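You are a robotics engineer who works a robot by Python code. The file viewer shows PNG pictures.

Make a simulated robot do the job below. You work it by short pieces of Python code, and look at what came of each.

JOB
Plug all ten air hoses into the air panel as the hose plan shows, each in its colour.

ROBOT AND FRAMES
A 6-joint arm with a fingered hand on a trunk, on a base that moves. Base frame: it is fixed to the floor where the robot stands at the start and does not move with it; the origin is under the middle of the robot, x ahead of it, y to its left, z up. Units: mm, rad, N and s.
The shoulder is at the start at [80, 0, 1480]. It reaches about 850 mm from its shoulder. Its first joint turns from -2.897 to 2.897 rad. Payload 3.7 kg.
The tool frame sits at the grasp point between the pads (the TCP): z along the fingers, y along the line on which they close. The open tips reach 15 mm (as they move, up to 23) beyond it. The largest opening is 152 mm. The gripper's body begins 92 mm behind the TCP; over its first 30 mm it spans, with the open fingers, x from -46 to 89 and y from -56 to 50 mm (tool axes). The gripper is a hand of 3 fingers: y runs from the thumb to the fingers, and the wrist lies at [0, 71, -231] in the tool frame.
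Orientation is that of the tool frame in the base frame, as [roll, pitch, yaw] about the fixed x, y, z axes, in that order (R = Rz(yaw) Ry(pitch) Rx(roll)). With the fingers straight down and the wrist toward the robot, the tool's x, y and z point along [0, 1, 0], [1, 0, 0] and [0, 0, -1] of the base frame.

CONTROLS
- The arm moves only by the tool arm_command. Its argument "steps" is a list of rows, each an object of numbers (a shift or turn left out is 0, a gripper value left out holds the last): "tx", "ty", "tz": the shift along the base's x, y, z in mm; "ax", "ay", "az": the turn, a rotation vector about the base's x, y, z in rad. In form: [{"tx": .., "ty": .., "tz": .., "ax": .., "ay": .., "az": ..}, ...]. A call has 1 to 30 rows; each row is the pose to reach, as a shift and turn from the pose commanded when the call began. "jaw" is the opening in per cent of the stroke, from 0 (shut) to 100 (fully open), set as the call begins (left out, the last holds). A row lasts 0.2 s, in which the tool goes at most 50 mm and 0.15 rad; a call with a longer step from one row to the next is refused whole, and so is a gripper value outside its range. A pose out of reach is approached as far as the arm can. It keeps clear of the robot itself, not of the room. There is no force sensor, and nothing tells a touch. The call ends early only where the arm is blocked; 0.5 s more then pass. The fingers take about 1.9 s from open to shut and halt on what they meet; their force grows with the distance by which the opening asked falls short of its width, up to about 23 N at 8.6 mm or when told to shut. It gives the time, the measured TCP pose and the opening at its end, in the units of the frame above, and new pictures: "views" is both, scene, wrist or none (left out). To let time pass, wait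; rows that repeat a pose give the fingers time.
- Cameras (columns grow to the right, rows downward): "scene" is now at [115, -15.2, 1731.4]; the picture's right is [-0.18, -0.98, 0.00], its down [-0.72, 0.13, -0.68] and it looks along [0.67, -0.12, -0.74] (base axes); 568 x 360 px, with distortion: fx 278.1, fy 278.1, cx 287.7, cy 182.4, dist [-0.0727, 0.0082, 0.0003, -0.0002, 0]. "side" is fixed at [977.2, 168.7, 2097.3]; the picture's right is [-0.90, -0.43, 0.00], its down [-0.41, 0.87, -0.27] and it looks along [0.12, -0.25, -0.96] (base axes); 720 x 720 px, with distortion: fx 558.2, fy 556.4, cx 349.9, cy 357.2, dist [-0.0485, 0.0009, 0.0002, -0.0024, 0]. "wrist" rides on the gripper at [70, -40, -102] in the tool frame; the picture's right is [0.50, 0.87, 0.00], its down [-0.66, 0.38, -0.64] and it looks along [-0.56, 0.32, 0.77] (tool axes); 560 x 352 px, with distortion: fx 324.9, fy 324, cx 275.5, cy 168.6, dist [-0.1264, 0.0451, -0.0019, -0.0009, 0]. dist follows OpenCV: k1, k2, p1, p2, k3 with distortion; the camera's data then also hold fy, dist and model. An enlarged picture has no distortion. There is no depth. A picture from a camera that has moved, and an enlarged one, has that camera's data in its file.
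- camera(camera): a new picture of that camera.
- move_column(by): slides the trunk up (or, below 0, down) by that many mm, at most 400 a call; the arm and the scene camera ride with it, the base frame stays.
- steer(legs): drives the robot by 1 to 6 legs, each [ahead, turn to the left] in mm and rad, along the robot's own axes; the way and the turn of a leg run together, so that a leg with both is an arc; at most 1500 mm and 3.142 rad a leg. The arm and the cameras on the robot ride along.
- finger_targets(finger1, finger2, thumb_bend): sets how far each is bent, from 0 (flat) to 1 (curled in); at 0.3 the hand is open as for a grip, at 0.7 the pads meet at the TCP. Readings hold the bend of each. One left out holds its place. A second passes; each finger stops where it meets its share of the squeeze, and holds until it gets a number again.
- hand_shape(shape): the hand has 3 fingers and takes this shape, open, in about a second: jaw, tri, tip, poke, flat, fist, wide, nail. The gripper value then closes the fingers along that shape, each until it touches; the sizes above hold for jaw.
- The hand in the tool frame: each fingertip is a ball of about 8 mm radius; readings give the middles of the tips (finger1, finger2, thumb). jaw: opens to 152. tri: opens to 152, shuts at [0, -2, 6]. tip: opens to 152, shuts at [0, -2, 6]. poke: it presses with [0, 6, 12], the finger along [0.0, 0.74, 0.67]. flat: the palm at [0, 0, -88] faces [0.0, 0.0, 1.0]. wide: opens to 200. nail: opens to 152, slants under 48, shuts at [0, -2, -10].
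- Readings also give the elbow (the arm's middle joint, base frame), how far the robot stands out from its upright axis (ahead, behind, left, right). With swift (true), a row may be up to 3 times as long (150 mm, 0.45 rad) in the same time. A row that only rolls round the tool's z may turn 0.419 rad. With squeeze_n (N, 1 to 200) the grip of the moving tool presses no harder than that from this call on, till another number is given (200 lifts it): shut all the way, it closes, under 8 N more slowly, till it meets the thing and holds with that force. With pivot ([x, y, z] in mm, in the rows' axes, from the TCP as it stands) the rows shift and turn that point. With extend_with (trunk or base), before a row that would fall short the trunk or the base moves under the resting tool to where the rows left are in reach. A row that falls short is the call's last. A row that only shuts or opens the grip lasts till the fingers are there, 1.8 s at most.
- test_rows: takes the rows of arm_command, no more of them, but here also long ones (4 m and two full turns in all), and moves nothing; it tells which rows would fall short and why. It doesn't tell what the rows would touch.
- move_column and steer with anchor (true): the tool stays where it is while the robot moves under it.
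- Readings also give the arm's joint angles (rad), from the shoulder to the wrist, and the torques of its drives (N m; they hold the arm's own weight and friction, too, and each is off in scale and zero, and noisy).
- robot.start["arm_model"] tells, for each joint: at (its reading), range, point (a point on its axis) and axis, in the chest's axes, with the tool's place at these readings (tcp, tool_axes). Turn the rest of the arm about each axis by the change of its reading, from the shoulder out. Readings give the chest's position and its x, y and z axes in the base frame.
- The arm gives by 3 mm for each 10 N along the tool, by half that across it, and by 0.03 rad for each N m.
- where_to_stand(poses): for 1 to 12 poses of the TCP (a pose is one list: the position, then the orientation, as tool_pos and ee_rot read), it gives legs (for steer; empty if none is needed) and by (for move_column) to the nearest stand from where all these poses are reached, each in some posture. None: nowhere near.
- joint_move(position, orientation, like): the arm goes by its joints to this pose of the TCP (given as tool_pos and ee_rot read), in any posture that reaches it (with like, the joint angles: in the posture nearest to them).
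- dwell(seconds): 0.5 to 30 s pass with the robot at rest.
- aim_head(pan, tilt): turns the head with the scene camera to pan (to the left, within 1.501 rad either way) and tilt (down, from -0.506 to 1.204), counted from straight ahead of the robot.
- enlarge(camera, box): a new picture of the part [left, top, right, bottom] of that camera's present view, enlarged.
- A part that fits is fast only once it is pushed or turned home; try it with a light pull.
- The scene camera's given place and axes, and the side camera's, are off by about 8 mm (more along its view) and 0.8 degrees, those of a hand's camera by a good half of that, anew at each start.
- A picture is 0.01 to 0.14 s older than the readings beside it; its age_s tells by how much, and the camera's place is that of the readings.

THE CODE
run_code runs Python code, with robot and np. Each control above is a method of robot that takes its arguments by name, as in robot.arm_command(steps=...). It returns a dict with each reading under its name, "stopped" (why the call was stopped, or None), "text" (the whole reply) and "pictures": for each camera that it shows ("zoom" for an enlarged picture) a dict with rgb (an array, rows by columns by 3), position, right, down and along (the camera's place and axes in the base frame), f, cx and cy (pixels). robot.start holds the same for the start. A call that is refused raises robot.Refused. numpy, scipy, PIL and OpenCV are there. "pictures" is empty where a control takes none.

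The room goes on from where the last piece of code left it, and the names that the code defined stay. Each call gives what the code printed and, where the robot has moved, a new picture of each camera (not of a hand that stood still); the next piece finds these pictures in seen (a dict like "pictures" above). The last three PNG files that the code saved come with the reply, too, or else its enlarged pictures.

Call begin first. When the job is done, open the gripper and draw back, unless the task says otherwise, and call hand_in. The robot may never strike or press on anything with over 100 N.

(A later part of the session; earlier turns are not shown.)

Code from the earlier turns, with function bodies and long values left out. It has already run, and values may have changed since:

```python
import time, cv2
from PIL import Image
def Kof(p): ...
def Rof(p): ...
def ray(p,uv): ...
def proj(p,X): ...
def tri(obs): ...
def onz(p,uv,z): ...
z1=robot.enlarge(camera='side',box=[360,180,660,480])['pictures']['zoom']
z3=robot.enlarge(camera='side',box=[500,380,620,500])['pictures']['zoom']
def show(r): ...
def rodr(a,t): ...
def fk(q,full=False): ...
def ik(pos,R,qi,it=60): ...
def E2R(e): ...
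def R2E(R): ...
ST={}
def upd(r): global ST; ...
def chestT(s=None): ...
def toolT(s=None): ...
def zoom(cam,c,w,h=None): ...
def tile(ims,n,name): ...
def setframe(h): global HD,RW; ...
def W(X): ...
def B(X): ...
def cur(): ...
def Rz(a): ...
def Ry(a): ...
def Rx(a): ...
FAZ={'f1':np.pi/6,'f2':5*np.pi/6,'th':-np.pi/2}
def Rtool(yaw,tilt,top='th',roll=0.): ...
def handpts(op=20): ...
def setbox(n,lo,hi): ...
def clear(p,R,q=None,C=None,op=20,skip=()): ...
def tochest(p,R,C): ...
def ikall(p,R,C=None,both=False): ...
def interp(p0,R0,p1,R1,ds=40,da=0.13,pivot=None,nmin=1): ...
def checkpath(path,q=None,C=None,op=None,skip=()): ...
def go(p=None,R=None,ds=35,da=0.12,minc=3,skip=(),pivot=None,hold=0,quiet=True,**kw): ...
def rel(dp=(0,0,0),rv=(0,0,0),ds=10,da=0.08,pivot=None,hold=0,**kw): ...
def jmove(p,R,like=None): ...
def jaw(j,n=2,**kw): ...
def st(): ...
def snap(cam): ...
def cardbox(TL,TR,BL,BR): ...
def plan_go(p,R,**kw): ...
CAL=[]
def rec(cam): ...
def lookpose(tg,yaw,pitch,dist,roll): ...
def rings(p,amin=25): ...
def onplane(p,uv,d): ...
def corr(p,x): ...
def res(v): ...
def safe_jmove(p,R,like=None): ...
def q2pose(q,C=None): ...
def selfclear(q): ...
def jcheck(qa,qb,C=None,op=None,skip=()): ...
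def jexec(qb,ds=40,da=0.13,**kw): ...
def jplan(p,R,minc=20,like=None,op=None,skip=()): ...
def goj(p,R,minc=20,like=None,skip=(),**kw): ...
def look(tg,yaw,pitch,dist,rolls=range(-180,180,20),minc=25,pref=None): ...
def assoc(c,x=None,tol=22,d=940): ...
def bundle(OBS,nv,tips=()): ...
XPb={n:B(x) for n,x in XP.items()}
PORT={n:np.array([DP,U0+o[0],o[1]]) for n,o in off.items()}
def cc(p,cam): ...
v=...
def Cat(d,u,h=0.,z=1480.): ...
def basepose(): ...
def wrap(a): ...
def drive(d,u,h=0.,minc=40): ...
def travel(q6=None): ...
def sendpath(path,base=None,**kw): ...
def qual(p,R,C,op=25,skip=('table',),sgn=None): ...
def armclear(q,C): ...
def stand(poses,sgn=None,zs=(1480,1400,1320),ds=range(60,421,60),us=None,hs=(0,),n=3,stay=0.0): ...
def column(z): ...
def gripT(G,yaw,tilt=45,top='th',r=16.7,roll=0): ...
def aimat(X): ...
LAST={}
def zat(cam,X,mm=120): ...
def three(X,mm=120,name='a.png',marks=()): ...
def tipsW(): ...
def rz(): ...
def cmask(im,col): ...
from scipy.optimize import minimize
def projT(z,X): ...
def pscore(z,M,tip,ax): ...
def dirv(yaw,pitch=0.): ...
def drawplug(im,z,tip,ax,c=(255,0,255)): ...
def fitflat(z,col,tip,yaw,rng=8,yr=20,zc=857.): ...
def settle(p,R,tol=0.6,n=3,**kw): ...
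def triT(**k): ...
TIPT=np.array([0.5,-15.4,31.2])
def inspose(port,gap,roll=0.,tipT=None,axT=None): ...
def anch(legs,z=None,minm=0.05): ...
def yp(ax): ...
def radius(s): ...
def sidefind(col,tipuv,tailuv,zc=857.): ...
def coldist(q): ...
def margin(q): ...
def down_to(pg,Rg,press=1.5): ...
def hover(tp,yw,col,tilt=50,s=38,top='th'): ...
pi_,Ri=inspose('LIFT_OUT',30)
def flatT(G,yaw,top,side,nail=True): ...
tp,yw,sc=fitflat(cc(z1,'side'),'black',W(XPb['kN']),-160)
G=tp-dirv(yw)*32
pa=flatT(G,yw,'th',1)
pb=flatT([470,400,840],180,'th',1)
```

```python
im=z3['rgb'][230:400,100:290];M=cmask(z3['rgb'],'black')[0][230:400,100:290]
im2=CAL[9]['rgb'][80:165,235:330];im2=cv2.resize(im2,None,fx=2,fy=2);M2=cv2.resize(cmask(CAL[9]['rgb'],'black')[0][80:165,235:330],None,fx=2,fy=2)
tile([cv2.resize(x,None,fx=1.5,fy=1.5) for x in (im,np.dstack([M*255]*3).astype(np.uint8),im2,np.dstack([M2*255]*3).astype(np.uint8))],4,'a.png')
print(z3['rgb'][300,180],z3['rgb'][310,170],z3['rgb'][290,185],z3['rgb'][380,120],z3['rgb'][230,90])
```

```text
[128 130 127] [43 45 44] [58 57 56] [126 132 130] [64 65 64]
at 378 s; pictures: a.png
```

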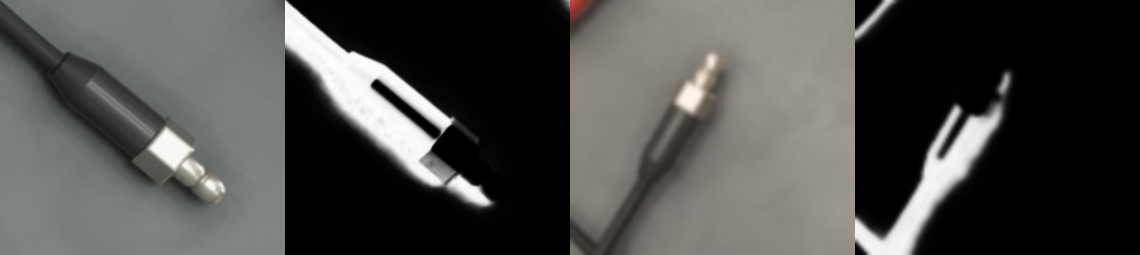

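```python
lib=r'''
_E=[]
for s_ in list(np.arange(24,50.1,1.3)):
    for sg_ in (1,-1):_E.append((s_,sg_*radius(s_),0,0,1,1.0))
for s_ in (2.5,4,5.5,9,10.5,12):
    for sg_ in (1,-1):_E.append((s_,sg_*4.0,0,0,1,0.8))
for s_ in (15,17,19,21):
    for sg_ in (1,-1):_E.append((s_,sg_*7.6,0,0,1,0.6))
for o_ in (-5,-3.5,-2,0,2,3.5,5):_E.append((22.7,o_,np.sqrt(6.7**2-o_**2),1,0,1.6))
for o_ in (-6,-5,-2,0,2,5,6):_E.append((13.7,o_,np.sqrt(7.4**2-o_**2),1,0,1.0))
for o_ in (-1.5,0,1.5):_E.append((0,o_,0,1,0,1.0))
_E=np.array(_E)
def prep(z,col,blur=0.25,X=None):
    sc=z['f']/np.linalg.norm(W(z['position'])-X)
    L=np.log(z['rgb'].astype(np.float32)+12);L=cv2.GaussianBlur(L,(0,0),max(blur*sc,0.5))
    m,t=cmask(z['rgb'],col);t=cv2.dilate(t,np.ones((3,3)))
    return dict(L=L,m=m,t=t,h=max(0.55,blur*1.6,1.0/sc))
def samp(A,uv):return cv2.remap(A,uv[None,:,0].astype(np.float32),uv[None,:,1].astype(np.float32),cv2.INTER_LINEAR,borderMode=cv2.BORDER_REPLICATE)[0]
def escore(z,P,tip,ax):
    v=W(z['position'])-(tip-ax*25);v/=np.linalg.norm(v);l=np.cross(ax,v);l/=np.linalg.norm(l);n=np.cross(l,ax)
    X=tip-_E[:,:1]*ax+_E[:,1:2]*l+_E[:,2:3]*n;N=(_E[:,3:4]*ax+_E[:,4:5]*l)*P['h'];k=len(X)
    C=tip-np.arange(25,49,2.)[:,None]*ax;C=np.vstack([C+l*3.3,C-l*3.3])
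    uv=projT(z,np.vstack([X+N,X-N,C]));a=samp(P['L'],uv);t=samp(P['t'],uv);m=samp(P['m'],uv[2*k:])
    d=np.linalg.norm(a[:k]-a[k:2*k],axis=1);w=(1-np.maximum(t[:k],t[k:2*k]))
    return float((np.tanh(d/0.7)*w*_E[:,5]).sum()/_E[:,5].sum()+0.25*((2*m-1)*(1-t[2*k:])).mean())
def fitflat(z,col,tip,yaw,rng=8,yr=20,zc=857.):
    tip=np.array(tip,float);P=prep(z,col,0.25,tip);Pb=prep(z,col,1.0,tip)
    c0=tip-dirv(yaw)*28;c0[2]=zc
    def f(x,P):
        a=dirv(x[2]);return -escore(z,P,np.array([x[0],x[1],zc])+a*28,a)
    st_=2.0
    g=sorted([(f(x,Pb),x) for x in [(c0[0]+i,c0[1]+j,yaw+k) for i in np.arange(-rng,rng+.1,st_) for j in np.arange(-rng,rng+.1,st_) for k in np.arange(-yr,yr+.1,5)]],key=lambda t:t[0])[:8]
    rs=[minimize(f,x,args=(P,),method='Nelder-Mead',options=dict(initial_simplex=np.array(x)+np.r_[np.zeros((1,3)),np.diag([1.,1.,3])],xatol=.03,fatol=1e-4)) for _,x in g]
    r=min(rs,key=lambda r:r.fun);x=r.x
    return np.array([x[0],x[1],zc])+dirv(x[2])*28,float(x[2]),round(float(-r.fun),2)
'''
open('lib10.py','w').write(lib);exec(lib)
zz=cc(z1,'side');im=zz['rgb'].copy();t=time.time()
for n,col,y in [('kN','black',-160),('rN','red',180),('bN','blue',-165),('yL','yellow',100),('k1','black',90),('k2','black',90),('k3','black',90),('yR','yellow',-85),('k1R','black',-90)]:
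    a,y,sc=fitflat(zz,col,W(XPb[n])+[3,-2,0],y);print(n,np.round(a-W(XPb[n]),1),round(y),sc)
print(time.time()-t)
for c,col in [(CAL[9],'black')]:
    a,y,sc=fitflat(cc(c,'wrist'),col,W(XPb['kN'])+[3,-2,0],-160);print(a-W(XPb['kN']),y,sc)
```

```text
kN [0.7 0.2 0.6] -162 0.85
rN [-0.5 -0.2  0.3] 182 0.84
bN [-0.3 -0.2  0.5] -178 0.78
yL [0.5 1.2 0.3] 101 0.83
k1 [0.3 0.4 0.6] 88 0.94
k2 [-0.2  0.3  0.5] 94 0.96
k3 [ 0.6 -0.   0.1] 91 0.94
yR [2.7 0.3 0.3] -78 0.86
k1R [2.  0.3 0.3] -92 0.94
6.747641086578369
[0.5   0.157 0.571] -161.88194856834207 0.79
at 378 s; pictures: none, as the robot has not moved
```

```python
tp,yw,sc=fitflat(zz,'black',W(XPb['kN']),-160)
drive(140,500,0);column(1380);aimat([650,300,850])
upd(robot.hand_shape(shape='nail'));jaw(22,n=3);print(rz())
G=tp-dirv(yw)*32;G[2]=859.5
pg,Rg=flatT(G,yw,'th',1)
goj(pg+[0,0,60],Rg);go(pg+[0,0,20],Rg,skip=('table',),ds=15)
zw=zat('wrist',G,120);t2,y2,sc=fitflat(zw,'black',tp,yw,rng=4,yr=10);print('wrist fit',t2-tp,round(y2-yw,1),sc)
go(pg+[0,0,8],Rg,skip=('table',),minc=-99,ds=6)
for i in range(5):
    rel([0,0,-2],hold=1);print(np.round(tipsW()[:,2],1),ST['joint torques'])
three(G,mm=110,marks=list(tipsW()));
```

```text
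base [ 140.  501. 1397.] -0.5
[[24.4, -10.7], [24.5, -10.2], [24.9, -9.6]]
wrist fit [-1.238  3.314  0.   ] -2.2 0.72
[866.7 866.4 865.7] [0.08, 13.94, -0.25, 5.81, -0.54, 0.43, 0.02]
[864.5 864.2 863.5] [-0.21, 14.58, 0.26, 5.29, -0.65, 0.41, 0.01]
[862.4 862.  861.5] [0.55, 14.37, 0.35, 5.69, -0.49, 0.37, -0.08]
[862.  861.6 861.1] [-0.17, 13.48, -0.19, 6.23, -0.57, 0.26, -0.05]
[859.9 859.6 858.9] [-0.43, 14.08, -0.18, 5.85, -0.57, 0.39, 0.0]
at 407 s; pictures: scene, wrist, side, a.png
```

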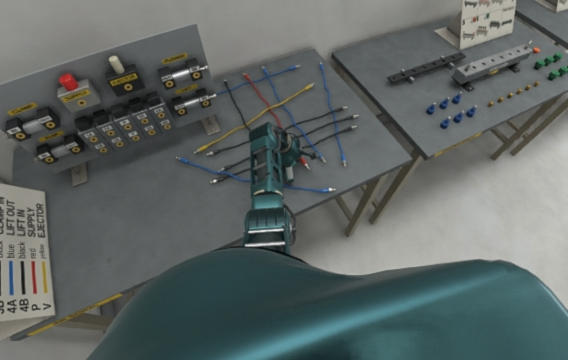

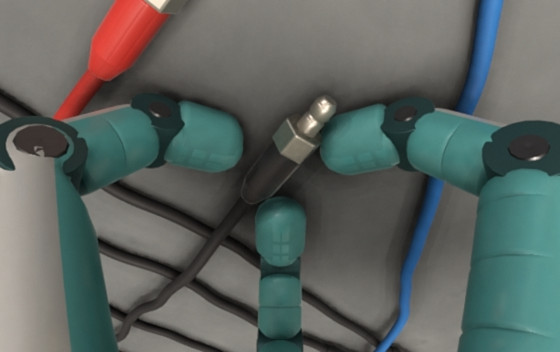

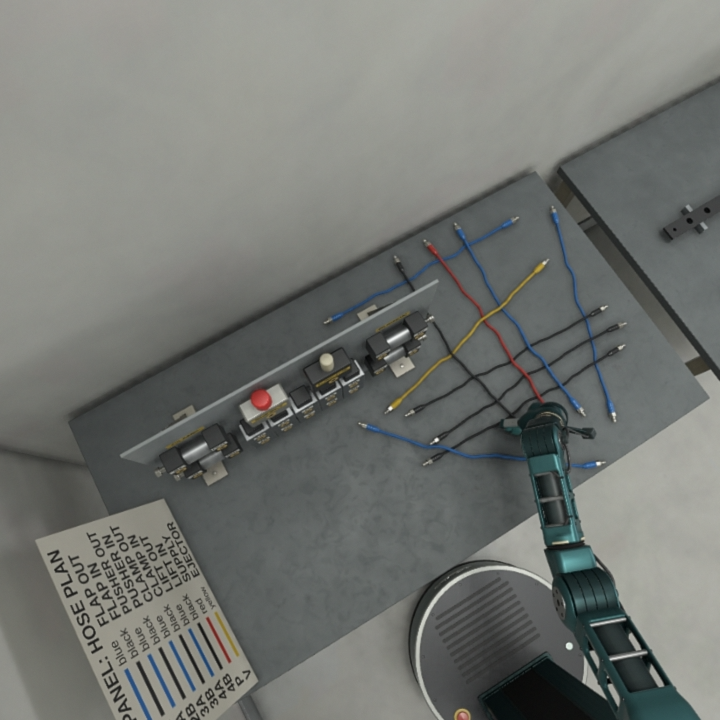

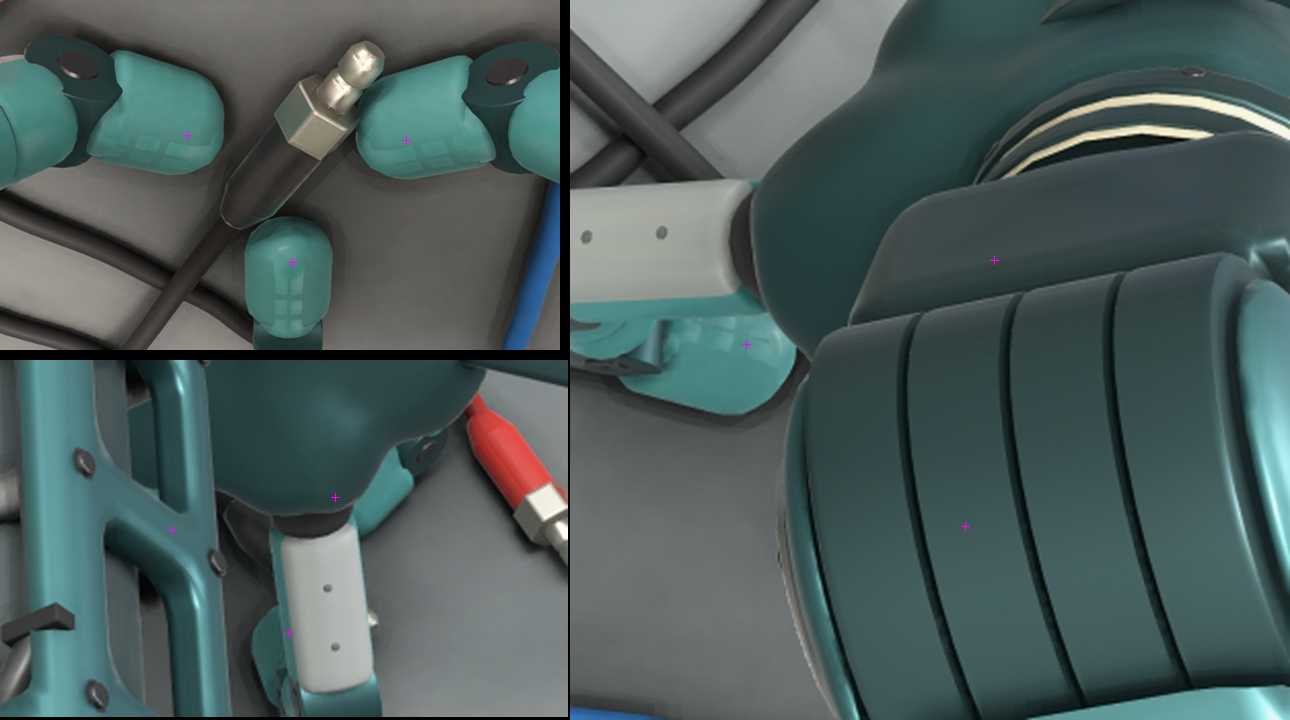

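```python
for i in range(3):
    rel([0,0,-1.5],hold=1);print(np.round(tipsW()[:,2],1),ST['joint torques'])
jaw(0,n=4,squeeze_n=5);print(rz(),ST['opening'],np.round(tipsW()[:,2],1))
w1=zat('wrist',G,110)
rel([0,0,30],ds=8);print(rz(),ST['opening'])
w2=zat('wrist',tipsW().mean(0),110)
tile([w1['rgb'],w2['rgb']],2,'a.png')
```

```text
[859.4 859.2 858.5] [-0.31, 12.96, -0.09, 4.71, -0.4, 0.17, -0.01]
[858.6 859.1 858.5] [0.1, 12.02, 0.07, 4.68, -0.26, 0.28, -0.03]
[857.7 859.  858.3] [-0.15, 10.43, 0.16, 3.8, -0.07, -0.06, -0.11]
[[15.2, -12.2], [15.0, -10.8], [17.3, -10.8]] 20.3 [858.4 857.2 857.2]
[[14.9, -11.0], [15.0, -10.8], [17.3, -10.7]] 16.5
at 412 s; pictures: scene, wrist, side, a.png
```

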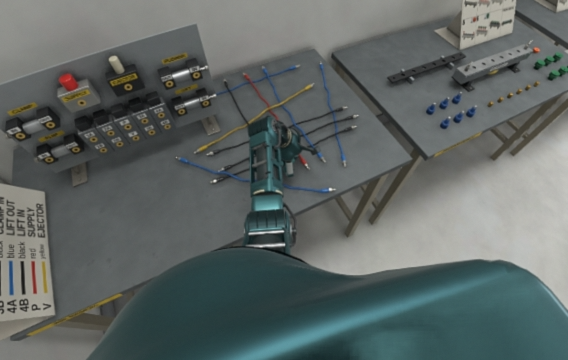

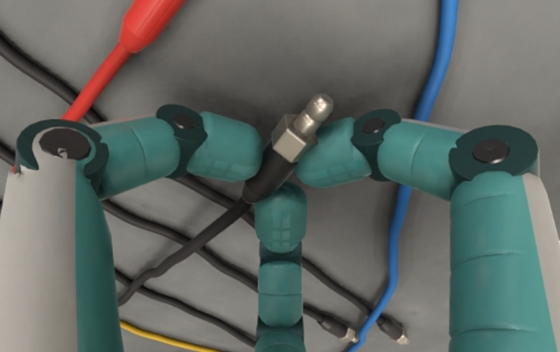

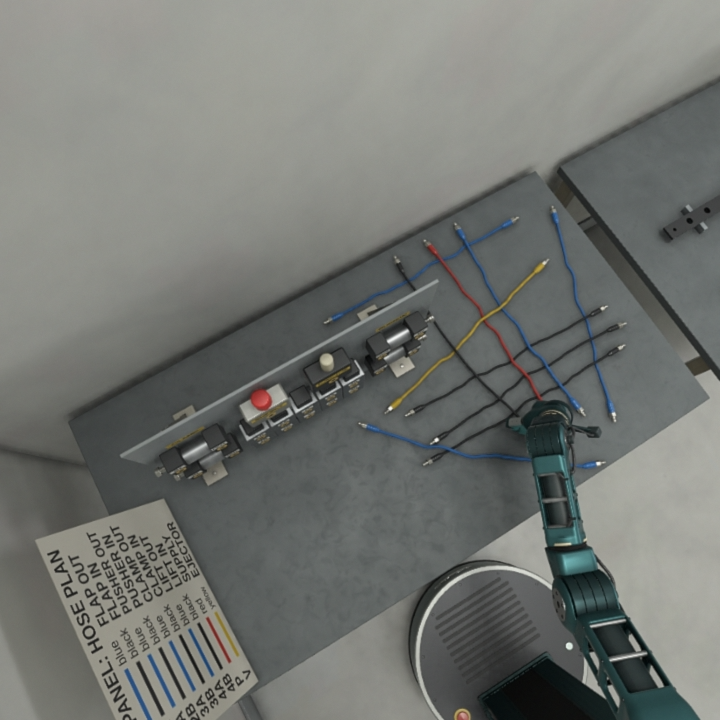

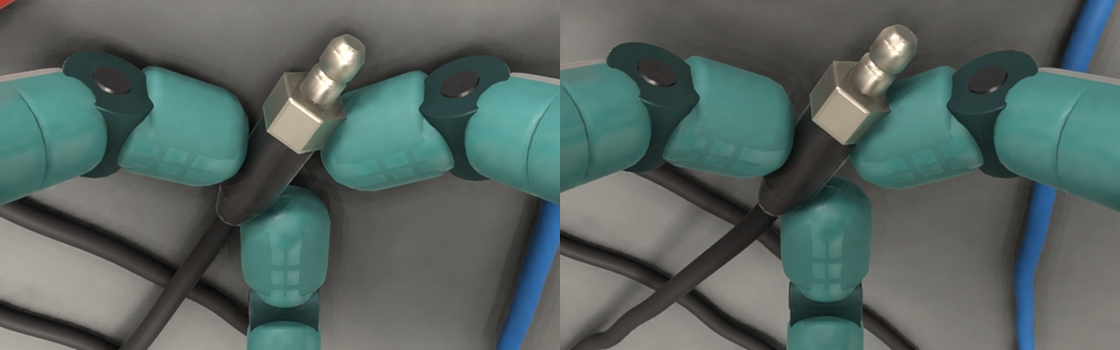

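```python
jaw(0,squeeze_n=8)
pb,Rb=flatT([560,380,895],185,'th',1)
go(pb,Rb,ds=20,da=0.08,skip=('table',));print(rz())
pb,Rb=flatT([462,400,880],180,'th',1)
go(pb,Rb,ds=12,da=0.08,skip=('table',));print(rz())
Rb2=Ry(np.radians(-20))@Rb;print((Rb2@Rb.T)@[-1,0,0])
pb2=np.array([465,400,838])-Rb2@np.array([0,-4,-10]);print(plan_go(pb2,Rb2))
```

```text
[[13.9, -10.6], [13.6, -10.7], [18.0, -11.4]]
[[13.9, -10.6], [13.7, -10.7], [18.0, -11.4]]
[-0.94   0.    -0.342]
{'ok': True, 'clear': (33.6, 'table', 13, 3), 'margin': 0.02, 'jump': np.float64(0.14), 'q': array([ 0.144, -0.374,  0.   ,  2.055, -0.668, -1.292, -1.536])}
at 418 s; pictures: scene, wrist, side
```

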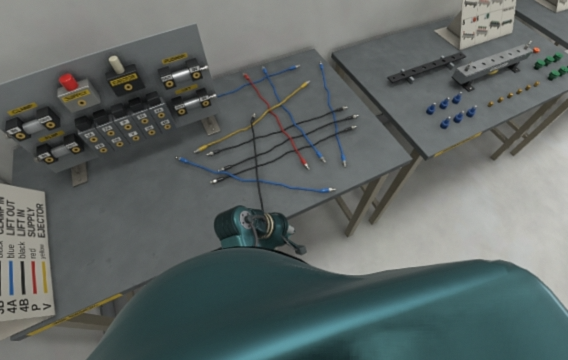

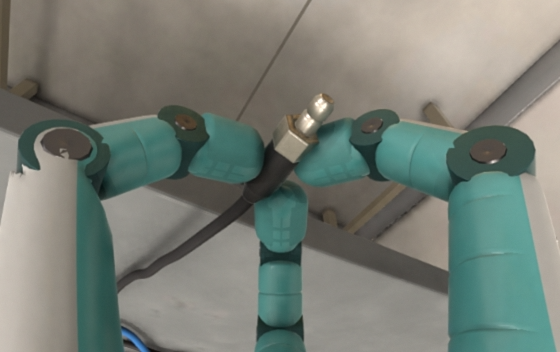

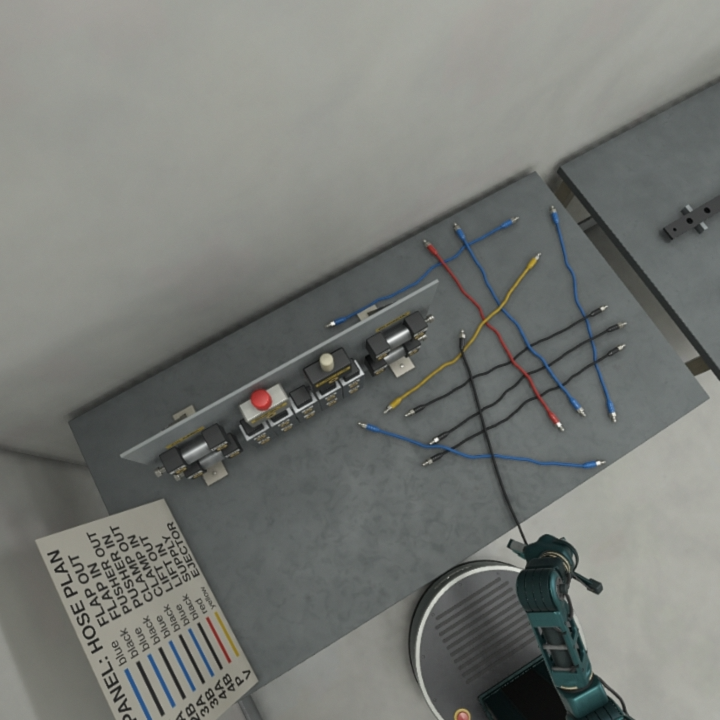

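```python
Rb2=Ry(np.radians(-12))@Rb
pb2=np.array([465,400,835])-Rb2@np.array([0,-4,-10]);go(pb2,Rb2,ds=8)
jaw(28,n=4,squeeze_n=200)
rel([0,0,60],ds=15)
upd(robot.hand_shape(shape='jaw'));jaw(30,n=3)
go([560,560,980],Rtool(-60,10,'th'));aimat([480,400,820])
three(np.array([490,400,820.]),mm=200);
```

```text
at 430 s; pictures: scene, wrist, side, a.png
```

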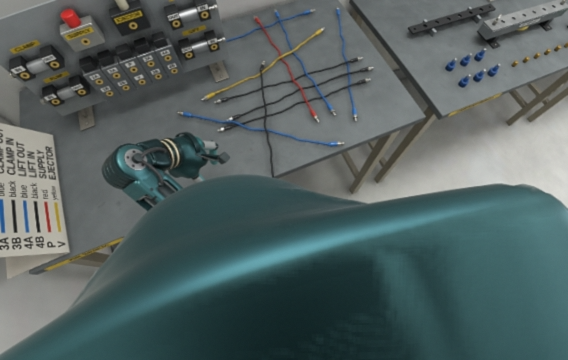

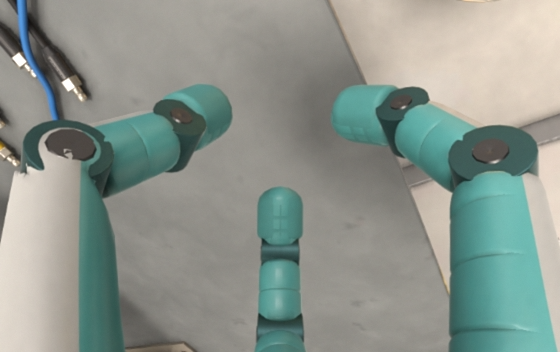

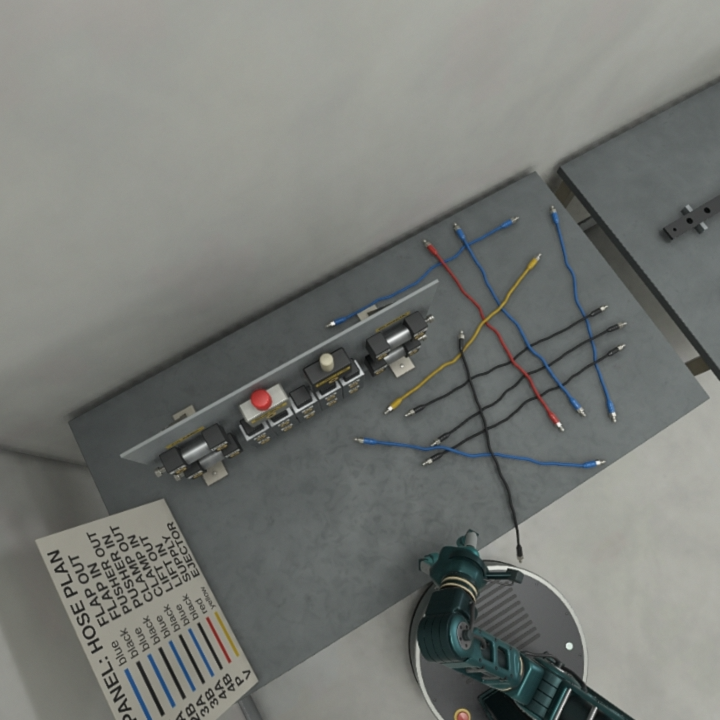

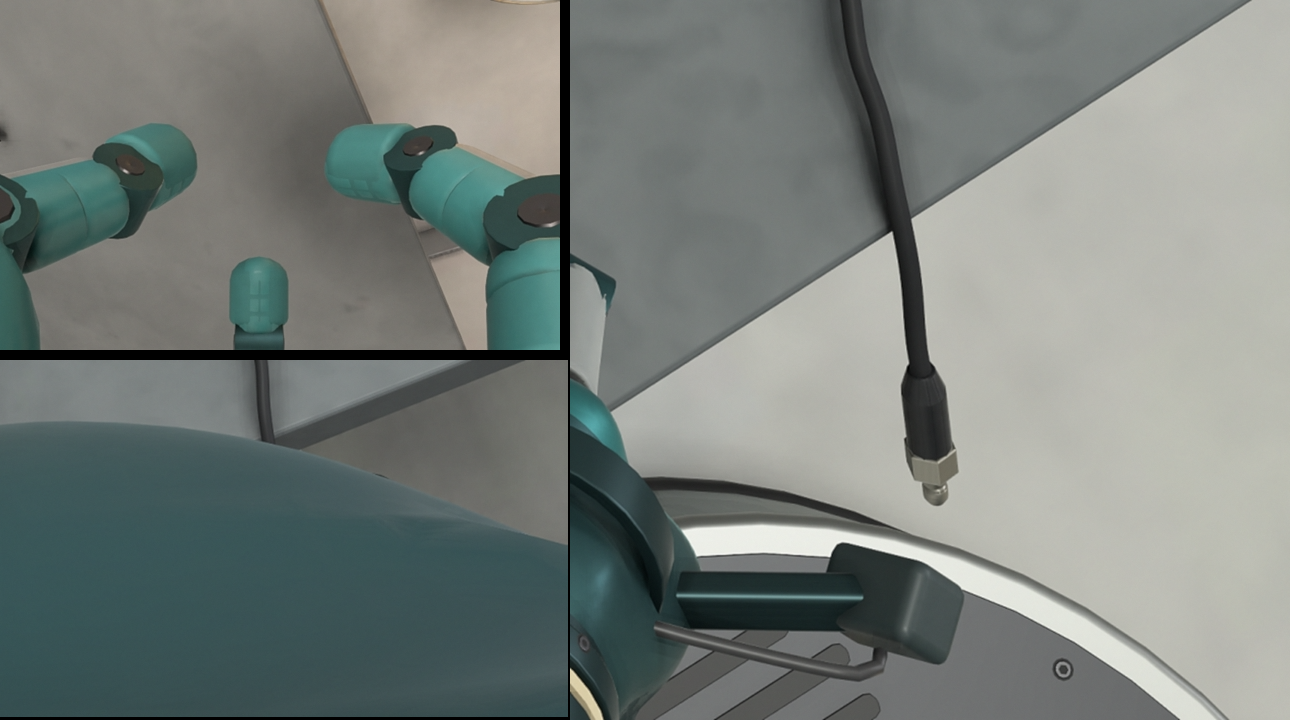

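```python
lib=r'''
def fit3d(zs,col,tip,ax,span=((0,0,0),),pr=(0,),yr=(0,),prior=None,ntop=6):
    tip=np.array(tip,float);Ps=[prep(z,col,0.25,tip) for z in zs];Pb=[prep(z,col,0.9,tip) for z in zs]
    ax=ax/np.linalg.norm(ax);e1=np.cross([0,0,1.],ax);e1/=np.linalg.norm(e1);e2=np.cross(ax,e1);c0=tip-ax*25
    def dec(x):
        a=ax+e1*np.tan(np.radians(x[3]))+e2*np.tan(np.radians(x[4]));a/=np.linalg.norm(a);return c0+x[:3]+a*25,a
    def f(x,Ps):
        t,a=dec(np.asarray(x,float));return -sum(escore(z,P,t,a) for z,P in zip(zs,Ps))/len(zs)+(prior(t,a) if prior else 0)
    g=sorted([(f(x,Pb),x) for x in [(*s,y,p) for s in span for y in yr for p in pr]],key=lambda t:t[0])[:ntop]
    def opt(x,P,k):return minimize(f,x,args=(P,),method='Nelder-Mead',options=dict(initial_simplex=np.array(x)+np.r_[np.zeros((1,5)),np.diag([1.,1,1,3,3])*k],xatol=.05,fatol=2e-4,maxfev=400))
    rs=[opt(opt(x,Pb,1.5).x,Ps,0.7) for _,x in g];r=min(rs,key=lambda r:r.fun);t,a=dec(r.x)
    return t,a,[round(escore(z,P,t,a),2) for z,P in zip(zs,Ps)]
def overlay(zs,t,a,name='a.png',marks=(),h=350):
    ims=[]
    for z in zs:
        im=drawplug(z['rgb'].copy(),z,t,a)
        for m in marks:
            u=projT(z,np.array([m]))[0];cv2.drawMarker(im,(int(round(u[0])),int(round(u[1]))),(0,255,0),cv2.MARKER_TILTED_CROSS,9,1)
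        if im.shape[0]>400:im=cv2.resize(im,(480,480),interpolation=cv2.INTER_AREA)
        ims.append(im)
    o=np.zeros((max(i.shape[0] for i in ims),sum(i.shape[1] for i in ims),3),np.uint8);x=0
    for i in ims:o[:i.shape[0],x:x+i.shape[1]]=i;x+=i.shape[1]
    Image.fromarray(o).save(name)
'''
open('lib11.py','w').write(lib);exec(lib)
zs_=LAST['side']
tail=W(onz(zs_,(350,366),838));tip=W(onz(zs_,(366,505),812));print(tail,tip,np.linalg.norm(tip-tail),yp(tip-tail))
ax=(tip-tail)/np.linalg.norm(tip-tail);yaw=yp(ax)[0]
def chuckT(tip,ax,R,s=35):return tip-ax*s-R[:,2]*6,R
R=Rtool(yaw,38,'f1');p,_=chuckT(tip,ax,R);print(clear(p,R,op=36))
print(qual(p,R,chestT()),qual(p+[0,0,80],R,chestT()))
pi_,Ri=PORT['4B']-[27,0,0],Rtool(0,90,'f1')
for o in stand([(p,R),(p+[0,0,80],R),(pi_,Ri),(pi_-[80,0,0],Ri)],ds=range(0,261,40),zs=(1400,1340,1280)):print(o[1:])
```

```text
[493.013 407.862 838.   ] [454.588 419.981 812.   ] 47.95160001690614 [162.5 -32.8]
(-9.2, 'table', 14)
(0.11719842133708402, array([ 0.159,  0.307,  0.   ,  1.29 , -0.582, -1.89 , -2.265])) (-1, None)
(0.16, (240, 662, 0, 1400), [array([ 0.661,  0.225,  0.   ,  1.343, -0.641, -1.579, -2.656]), array([ 0.661,  0.228,  0.   ,  1.642, -0.665, -1.82 , -2.84 ]), array([ 0.433,  0.387,  0.   ,  0.901,  1.357, -1.008, -0.552]), array([ 0.534,  0.129,  0.   ,  1.284,  1.282, -1.135, -0.441])])
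(0.11, (240, 722, 0, 1400), [array([ 0.777,  0.359,  0.   ,  1.14 , -0.642, -1.455, -2.707]), array([ 0.777,  0.346,  0.   ,  1.465, -0.644, -1.705, -2.894]), array([ 0.559,  0.532,  0.   ,  0.643,  1.391, -1.103, -0.706]), array([ 0.676,  0.244,  0.   ,  1.124,  1.289, -1.257, -0.53 ])])
(0.08, (240, 602, 0, 1400), [array([ 0.521,  0.12 ,  0.   ,  1.485, -0.637, -1.692, -2.565]), array([ 0.521,  0.132,  0.   ,  1.774, -0.683, -1.931, -2.754]), array([ 0.289,  0.301,  0.   ,  1.038,  1.335, -0.885, -0.451]), array([ 0.364,  0.047,  0.   ,  1.387,  1.268, -0.981, -0.362])])
at 430 s; pictures: none, as the robot has not moved
```

```python
for top in ['f1','f2','th']:
  for tilt in (10,20,28):
    R=Rtool(yaw,tilt,top);p,_=chuckT(tip,ax,R)
    o=stand([(p,R),(p+[0,0,70],R)],ds=range(0,261,50),zs=(1440,1380,1300),n=1)
    print(top,tilt,clear(p,R,op=36),np.round(qual(p,R,chestT())[0],2),np.round(qual(p+[0,0,70],R,chestT())[0],2),o[0][1:3] if o else None,np.round(o[0][3][0],2) if o else None)
```

```text
f1 10 (6.3, 'table', 13) 0.31 0.1 (0.45, (200, 591, 0, 1440)) [ 0.5  -0.12  0.    1.72 -0.56 -1.31 -2.27]
f1 20 (-0.8, 'table', 14) 0.21 0.0 (0.43, (150, 651, 0, 1440)) [ 0.55  0.23  0.    1.28 -0.57 -1.34 -2.37]
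f1 28 (-6.1, 'table', 14) 0.15 -1 (np.float64(0.37), (150, 650, 0, 1440)) [ 0.53  0.35  0.    1.07 -0.6  -1.39 -2.37]
f2 10 (6.3, 'table', 22) 0.28 0.07 (0.45, (50, 411, 0, 1440)) [ 0.17  0.15  0.    1.42  0.58 -1.31  2.2 ]
f2 20 (-0.8, 'table', 23) 0.19 -1 (0.45, (50, 351, 0, 1440)) [ 0.03  0.26  0.    1.24  0.57 -1.32  2.38]
f2 28 (-6.1, 'table', 23) 0.14 -1 (0.34, (100, 350, 0, 1440)) [ 0.06  0.2   0.    1.29  0.6  -1.44  2.42]
th 10 (6.3, 'table', 4) -1 -1 (0.1, (250, 51, 0, 1440)) [-0.9   0.41  0.    0.95  0.81 -1.7   1.17]
th 20 (-0.8, 'table', 5) -1 -1 (0.08, (250, -9, 0, 1380)) [-0.91  0.64  0.    0.68  0.97 -1.74  1.17]
th 28 (-6.1, 'table', 5) -1 -1 None None
at 430 s; pictures: none, as the robot has not moved
```

```python
go([620,560,1050],Rtool(-60,10,'th'));column(1440);drive(160,620,-10)
R=Rtool(178,20,'f1');p,_=chuckT(tip,ax,R);jaw(24)
goj(p+[0,0,65],R);st()
C_=tip-ax*25
zs_=zat('side',C_,120);zw=zat('wrist',C_,130)
v=(C_-W(zs_['position']));v/=np.linalg.norm(v)
t,a,sc=fit3d([zw,LAST['side'] if False else zs_],'black',tip,ax,span=[v*k for k in range(-20,21,3)],pr=(-15,-8,0,8,15))
print(t,yp(a),sc);overlay([zw,zs_],t,a)
```

```text
Traceback (most recent call last):
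  File "code72", line 2, in <module>
    go([620,560,1050],Rtool(-60,10,'th'));column(1440);drive(160,620,-10)
    ~~^^^^^^^^^^^^^^^^^^^^^^^^^^^^^^^^^^^
RuntimeError: {'ok': False, 'why': 'reach', 'k': 2, 'q': array([-0.471,  0.299,  0.   ,  2.047, -1.   , -2.002, -2.242])}
at 430 s; pictures: none, as the robot has not moved
```

```python
def mv(p,R=None,**kw):
    R=cur()[1] if R is None else R;c=plan_go(p,R)
    if c['ok'] and c['clear'][0]>10 and c['jump']<0.5 and c['margin']>0.02:return go(p,R,**kw)
    return goj(np.array(p,float),R)
travel(-1.5);column(1440);drive(160,620,-10)
R=Rtool(178,20,'f1');p,_=chuckT(tip,ax,R);jaw(24)
goj(p+[0,0,65],R);st()
C_=tip-ax*25
zs_=zat('side',C_,120);zw=zat('wrist',C_,130)
v=(C_-W(zs_['position']));v/=np.linalg.norm(v)
t,a,sc=fit3d([zw,zs_],'black',tip,ax,span=[v*k for k in range(-20,21,3)],pr=(-15,-8,0,8,15))
print(t,yp(a),sc);overlay([zw,zs_],t,a)
```

```text
base [ 159.  624. 1438.] -10.1
t 449.3 p [486.798 412.306 901.   ] z [-0.344  0.013 -0.939] q [ 0.257  0.086  0.     1.728 -0.524 -1.527 -2.649] op 36.3 tips [[23.1, 13.2, 5.7], [-23.1, 13.0, 5.1], [-0.5, -26.0, 5.9]] base [ 159.416  623.66  1437.8  ] -0.179
[448.936 417.521 781.98 ] [168.7 -33.5] [0.89, -0.0]
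at 449 s; pictures: scene, wrist, side, a.png
```

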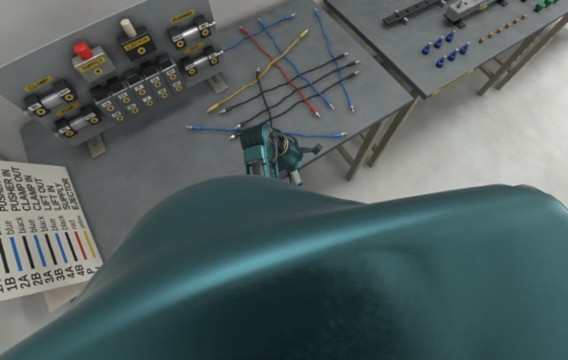

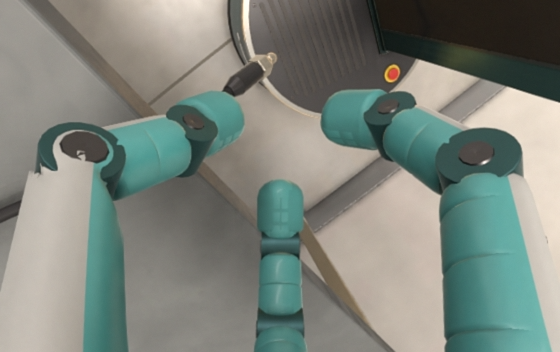

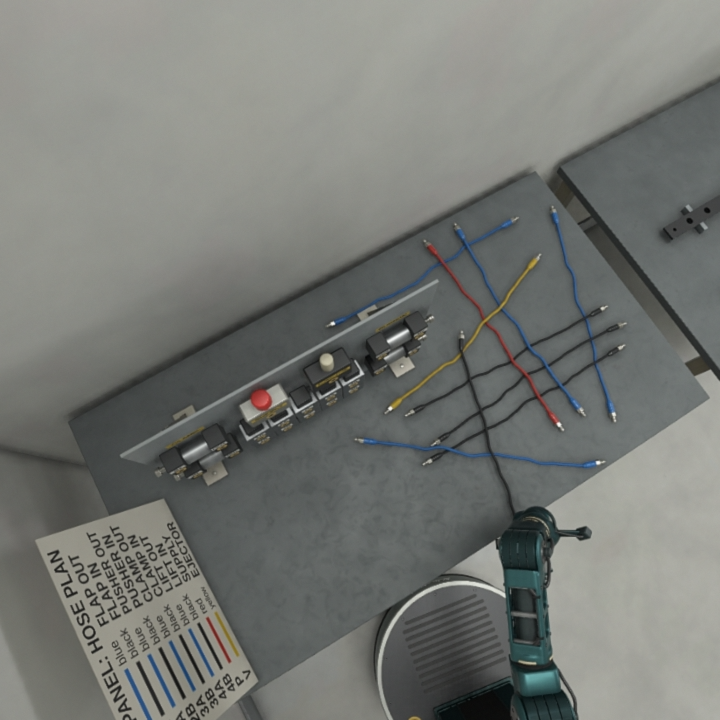

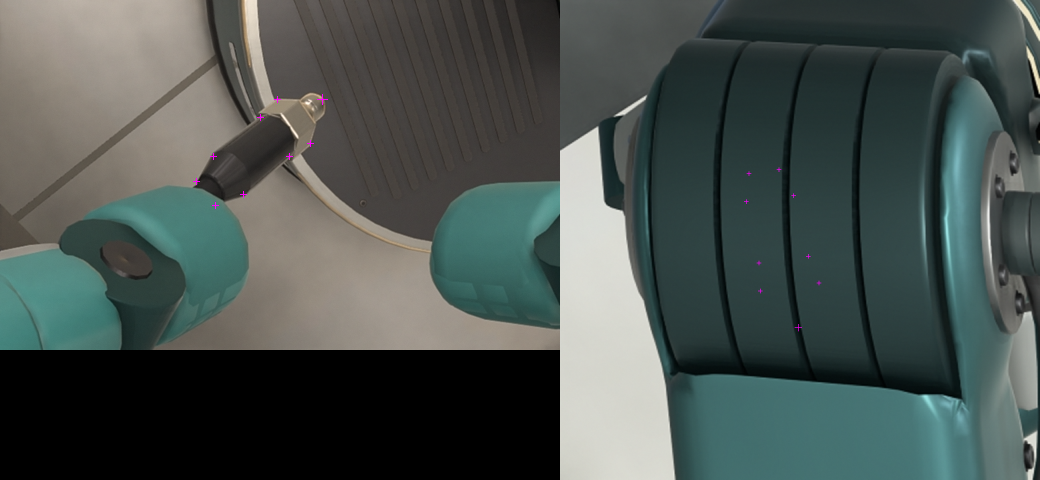

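```python
zw1=zw
go(p+[-15,-10,30],R,ds=15);zw2=zat('wrist',t-a*25,120)
go(p+[-35,-45,45],R,ds=15);zw3=zat('wrist',t-a*25,120)
v=(t-W(zw1['position']));v/=np.linalg.norm(v)
t,a,sc=fit3d([zw1,zw2,zw3],'black',t,a,span=[v*k for k in range(-15,16,3)],pr=(-10,0,10),yr=(-8,0,8))
print(t,yp(a),sc);overlay([zw1,zw2,zw3],t,a)
```

```text
[449.346 414.982 787.579] [170.  -33.6] [0.85, 0.57, 0.82]
at 451 s; pictures: scene, wrist, side, a.png
```

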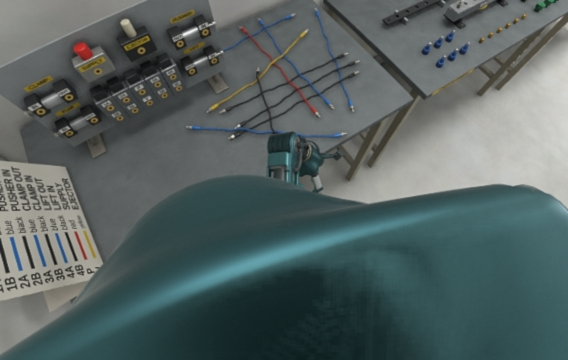

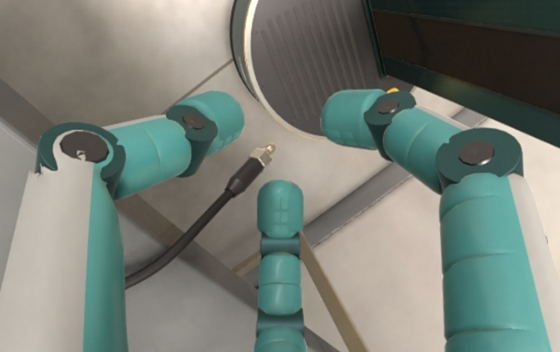

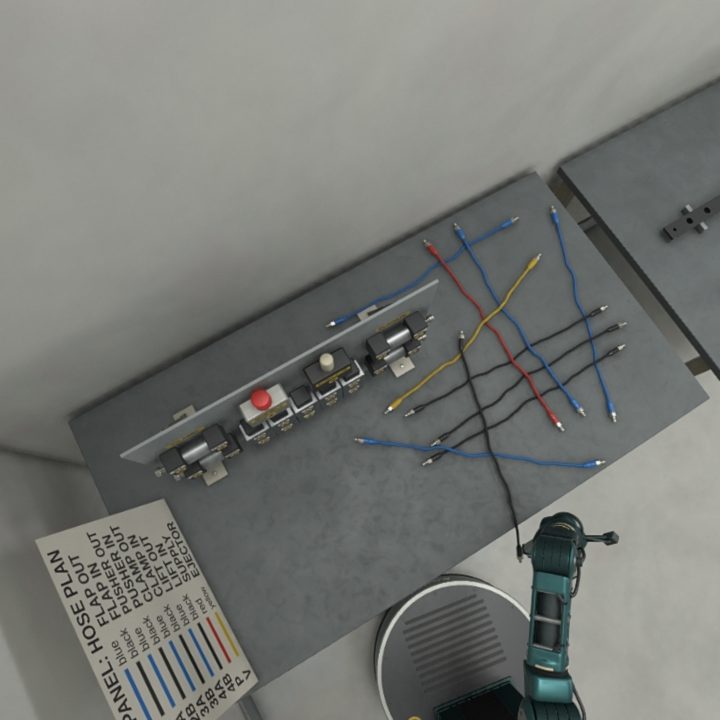

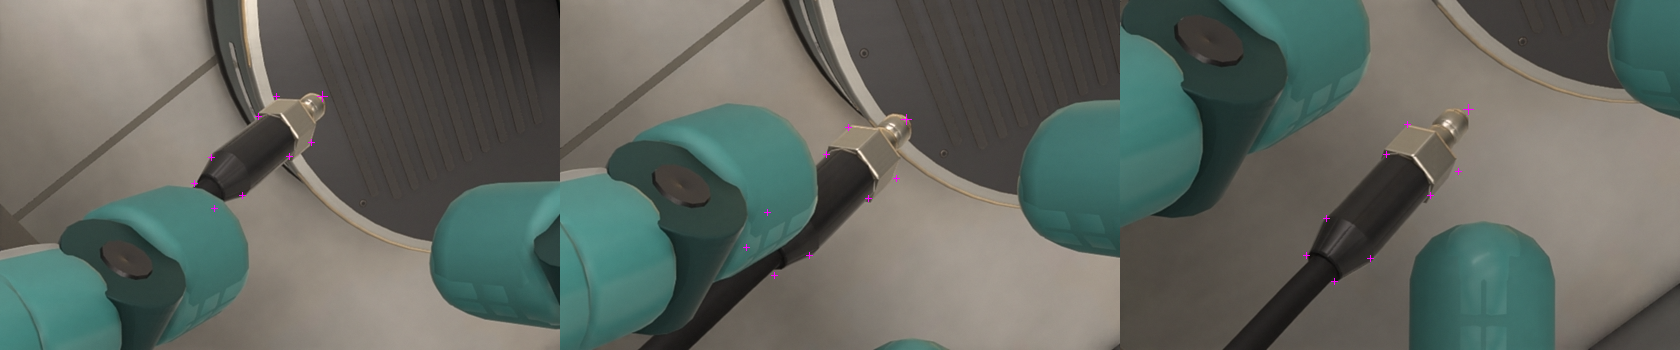

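```python
R=Rtool(178,14,'f1');p,_=chuckT(t,a,R,35);print(clear(p,R,op=36),qual(p,R,chestT()))
go(p+[-8,0,45],R,ds=15);go(p+[-3,0,15],R,ds=8,minc=0);go(p,R,ds=5,minc=-2);st()
w1=zat('wrist',t-a*25,120)
jaw(0,n=5,squeeze_n=200);print(rz(),ST['opening'])
w2=zat('wrist',t-a*25,120)
rel([0,0,40],ds=10);print(rz(),ST['opening'])
w3=zat('wrist',tipsW().mean(0),120)
tile([w['rgb'] for w in (w1,w2,w3)],3,'a.png')
```

```text
(8.2, 'table', 15) (0.45, array([ 0.305,  0.017,  0.   ,  1.488, -0.512, -1.15 , -2.491]))
t 455.1 p [478.236 409.808 811.4  ] z [-0.242  0.008 -0.97 ] q [ 0.307  0.016  0.     1.482 -0.51  -1.14  -2.498] op 36.4 tips [[23.1, 13.2, 5.7], [-23.1, 13.0, 5.1], [-0.5, -26.0, 5.9]] base [ 158.834  623.63  1437.8  ] -0.179
[[11.8, 5.0], [13.4, 6.1], [11.1, 5.4]] 9.6
[[11.8, 5.0], [13.4, 6.1], [11.1, 5.4]] 9.5
at 459 s; pictures: scene, wrist, side, a.png
```

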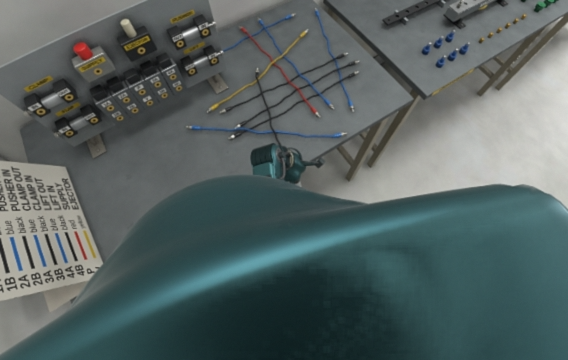

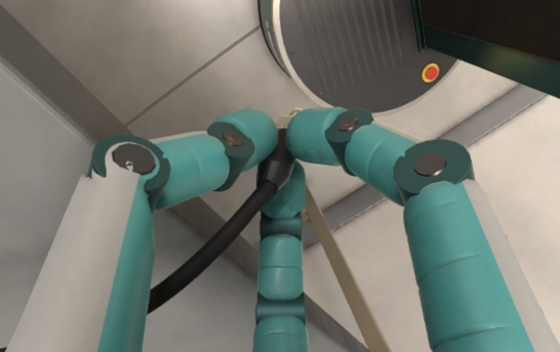

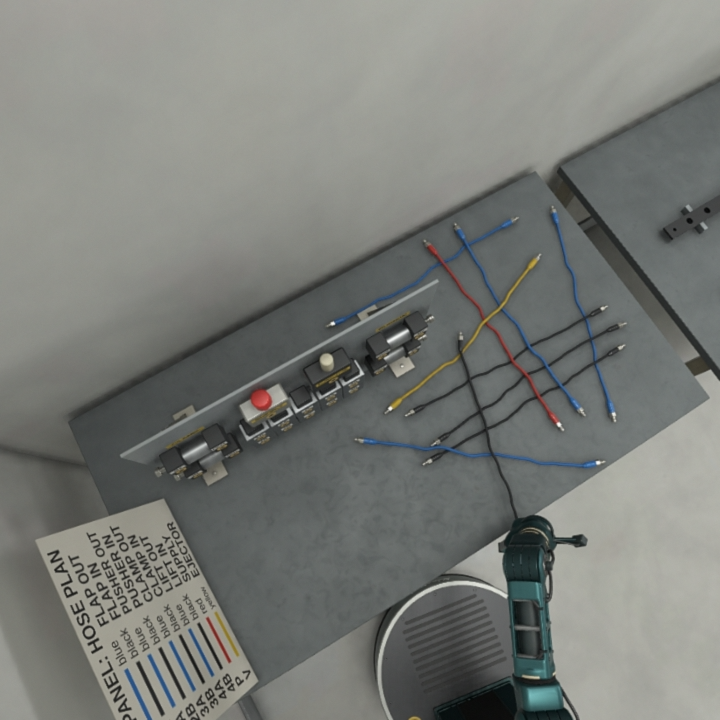

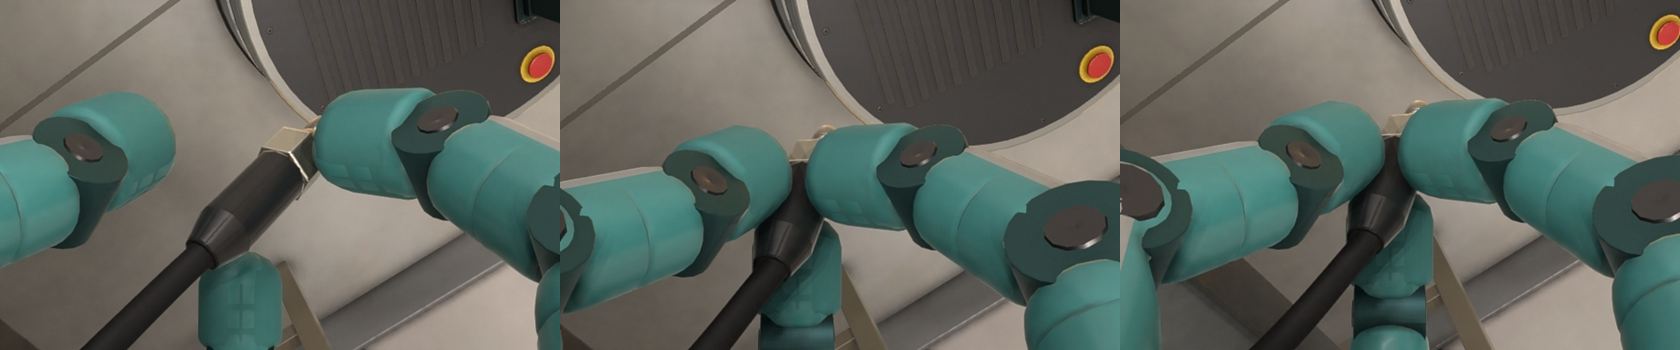

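```python
go([500,430,960],ds=15);print(rz())
Ri=Rtool(0,90,'f1');pi_=PORT['4B']-[27,0,0]
for o in stand([(pi_,Ri),(pi_-[80,0,0],Ri)],ds=range(120,341,40),zs=(1440,1380,1320,1260),n=4):print(o[1:])
qa=np.array(ST['joint angles']);sol=ikall(np.array([720,520,1050.]),Rtool(0,75,'f1'));print(qa,sol)
for k in np.linspace(0,1,9):
    p_,R_=q2pose(qa*(1-k)+sol[0]*k);print(np.round(p_),yp(R_[:,2]),'exit',np.round(R_@[-.866,-.5,0],2))
```

```text
[[11.8, 5.0], [12.4, 5.8], [12.5, 6.3]]
(0.45, (159, 624, -10, 1260), [array([ 0.076,  0.514,  0.   ,  1.229,  1.049, -1.003,  0.029]), array([ 0.128,  0.273,  0.   ,  1.619,  1.005, -1.124,  0.146])])
(0.45, (200, 615, 0, 1320), [array([ 0.29 ,  0.385,  0.   ,  1.219,  1.146, -0.972, -0.139]), array([ 0.356,  0.143,  0.   ,  1.573,  1.108, -1.08 , -0.054])])
(0.45, (160, 615, 0, 1260), [array([ 0.266,  0.513,  0.   ,  1.232,  1.055, -1.014,  0.024]), array([ 0.32 ,  0.273,  0.   ,  1.62 ,  1.013, -1.135,  0.138])])
(0.45, (240, 555, 0, 1380), [array([ 0.166,  0.24 ,  0.   ,  1.21 ,  1.231, -0.799, -0.264]), array([ 0.211, -0.008,  0.   ,  1.529,  1.181, -0.866, -0.195])])
[ 0.223  0.079  0.     1.984 -0.497 -1.679 -2.695] [array([ 0.334,  0.037,  0.   ,  1.841,  0.951, -1.439,  0.209])]
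[499. 428. 961.] [178.4 -75.8] exit [ 0.97 -0.03 -0.24]
[547. 471. 948.] [ 84.  -76.9] exit [ 0.97 -0.23 -0.03]
[595. 508. 953.] [ 54.  -60.3] exit [ 0.88 -0.47  0.08]
[637. 536. 974.] [ 43.  -43.2] exit [ 0.71 -0.71  0.04]
[ 672.  549. 1001.] [ 34.2 -28.3] exit [ 0.49 -0.86 -0.14]
[ 697.  548. 1028.] [ 24.9 -17. ] exit [ 0.27 -0.87 -0.41]
[ 713.  538. 1046.] [ 15.  -10.8] exit [ 0.05 -0.72 -0.7 ]
[ 720.  526. 1053.] [  5.9 -10.3] exit [-0.12 -0.41 -0.91]
[ 720.  520. 1050.] [ -0. -15.] exit [-0.26  0.   -0.97]
at 462 s; pictures: scene, wrist, side
```

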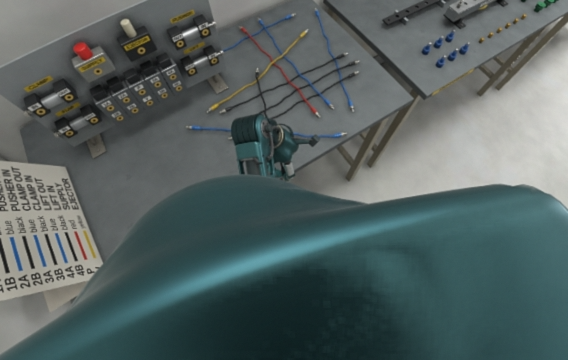

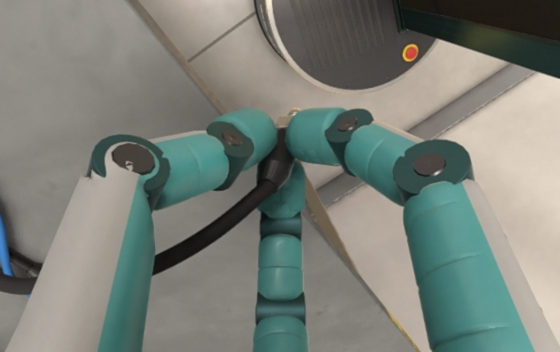

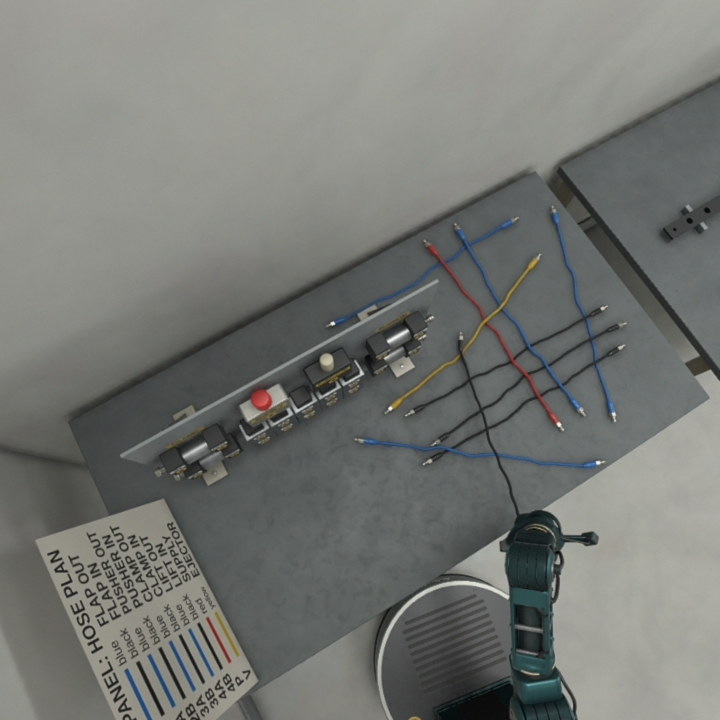

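```python
def colanch(z):
    b,h=basepose();p,R=cur();q=np.array(ST['joint angles'])
    for zz in np.linspace(b[2],z,8):
        C=Cat(b[0],b[1],np.degrees(h),zz);c=checkpath([(p,R)],q,C,skip=('table','parts'))
        if not c['ok'] or c['margin']<0.02 or armclear(c['q'],C)<10:raise RuntimeError(f'colanch {zz} {c}')
        q=c['q']
    r=upd(robot.move_column(by=float(z-b[2]),anchor=True))
    if r['stopped']:print(r['stopped'])
goj(np.array([740,530,1040.]),Rtool(0,75,'f1'),ds=25,da=0.1);print(rz())
colanch(1300)
Ri=Rtool(0,75,'f1');go(PORT['4B']-[50+35,0,0]-Ri[:,2]*6,Ri,ds=15);st();print(rz())
aimat(PORT['4B'])
three(PORT['4B']-[55,0,0],mm=140,marks=[PORT['4B'],PORT['4B']-[50,0,0]]);
```

```text
[[11.4, 6.6], [12.1, 5.2], [10.6, 4.4]]
t 479.5 p [851.484 555.013 957.5  ] z [ 0.965 -0.004 -0.263] q [ 0.101  0.377  0.     1.543  0.838 -1.29   0.389] op 9.3 tips [[9.5, 6.4, 6.1], [-9.4, 5.8, 5.4], [0.1, -10.6, 4.4]] base [ 159.502  622.995 1298.9  ] -0.179
[[11.4, 6.1], [11.0, 5.4], [10.6, 4.4]]
at 481 s; pictures: scene, wrist, side, a.png
```

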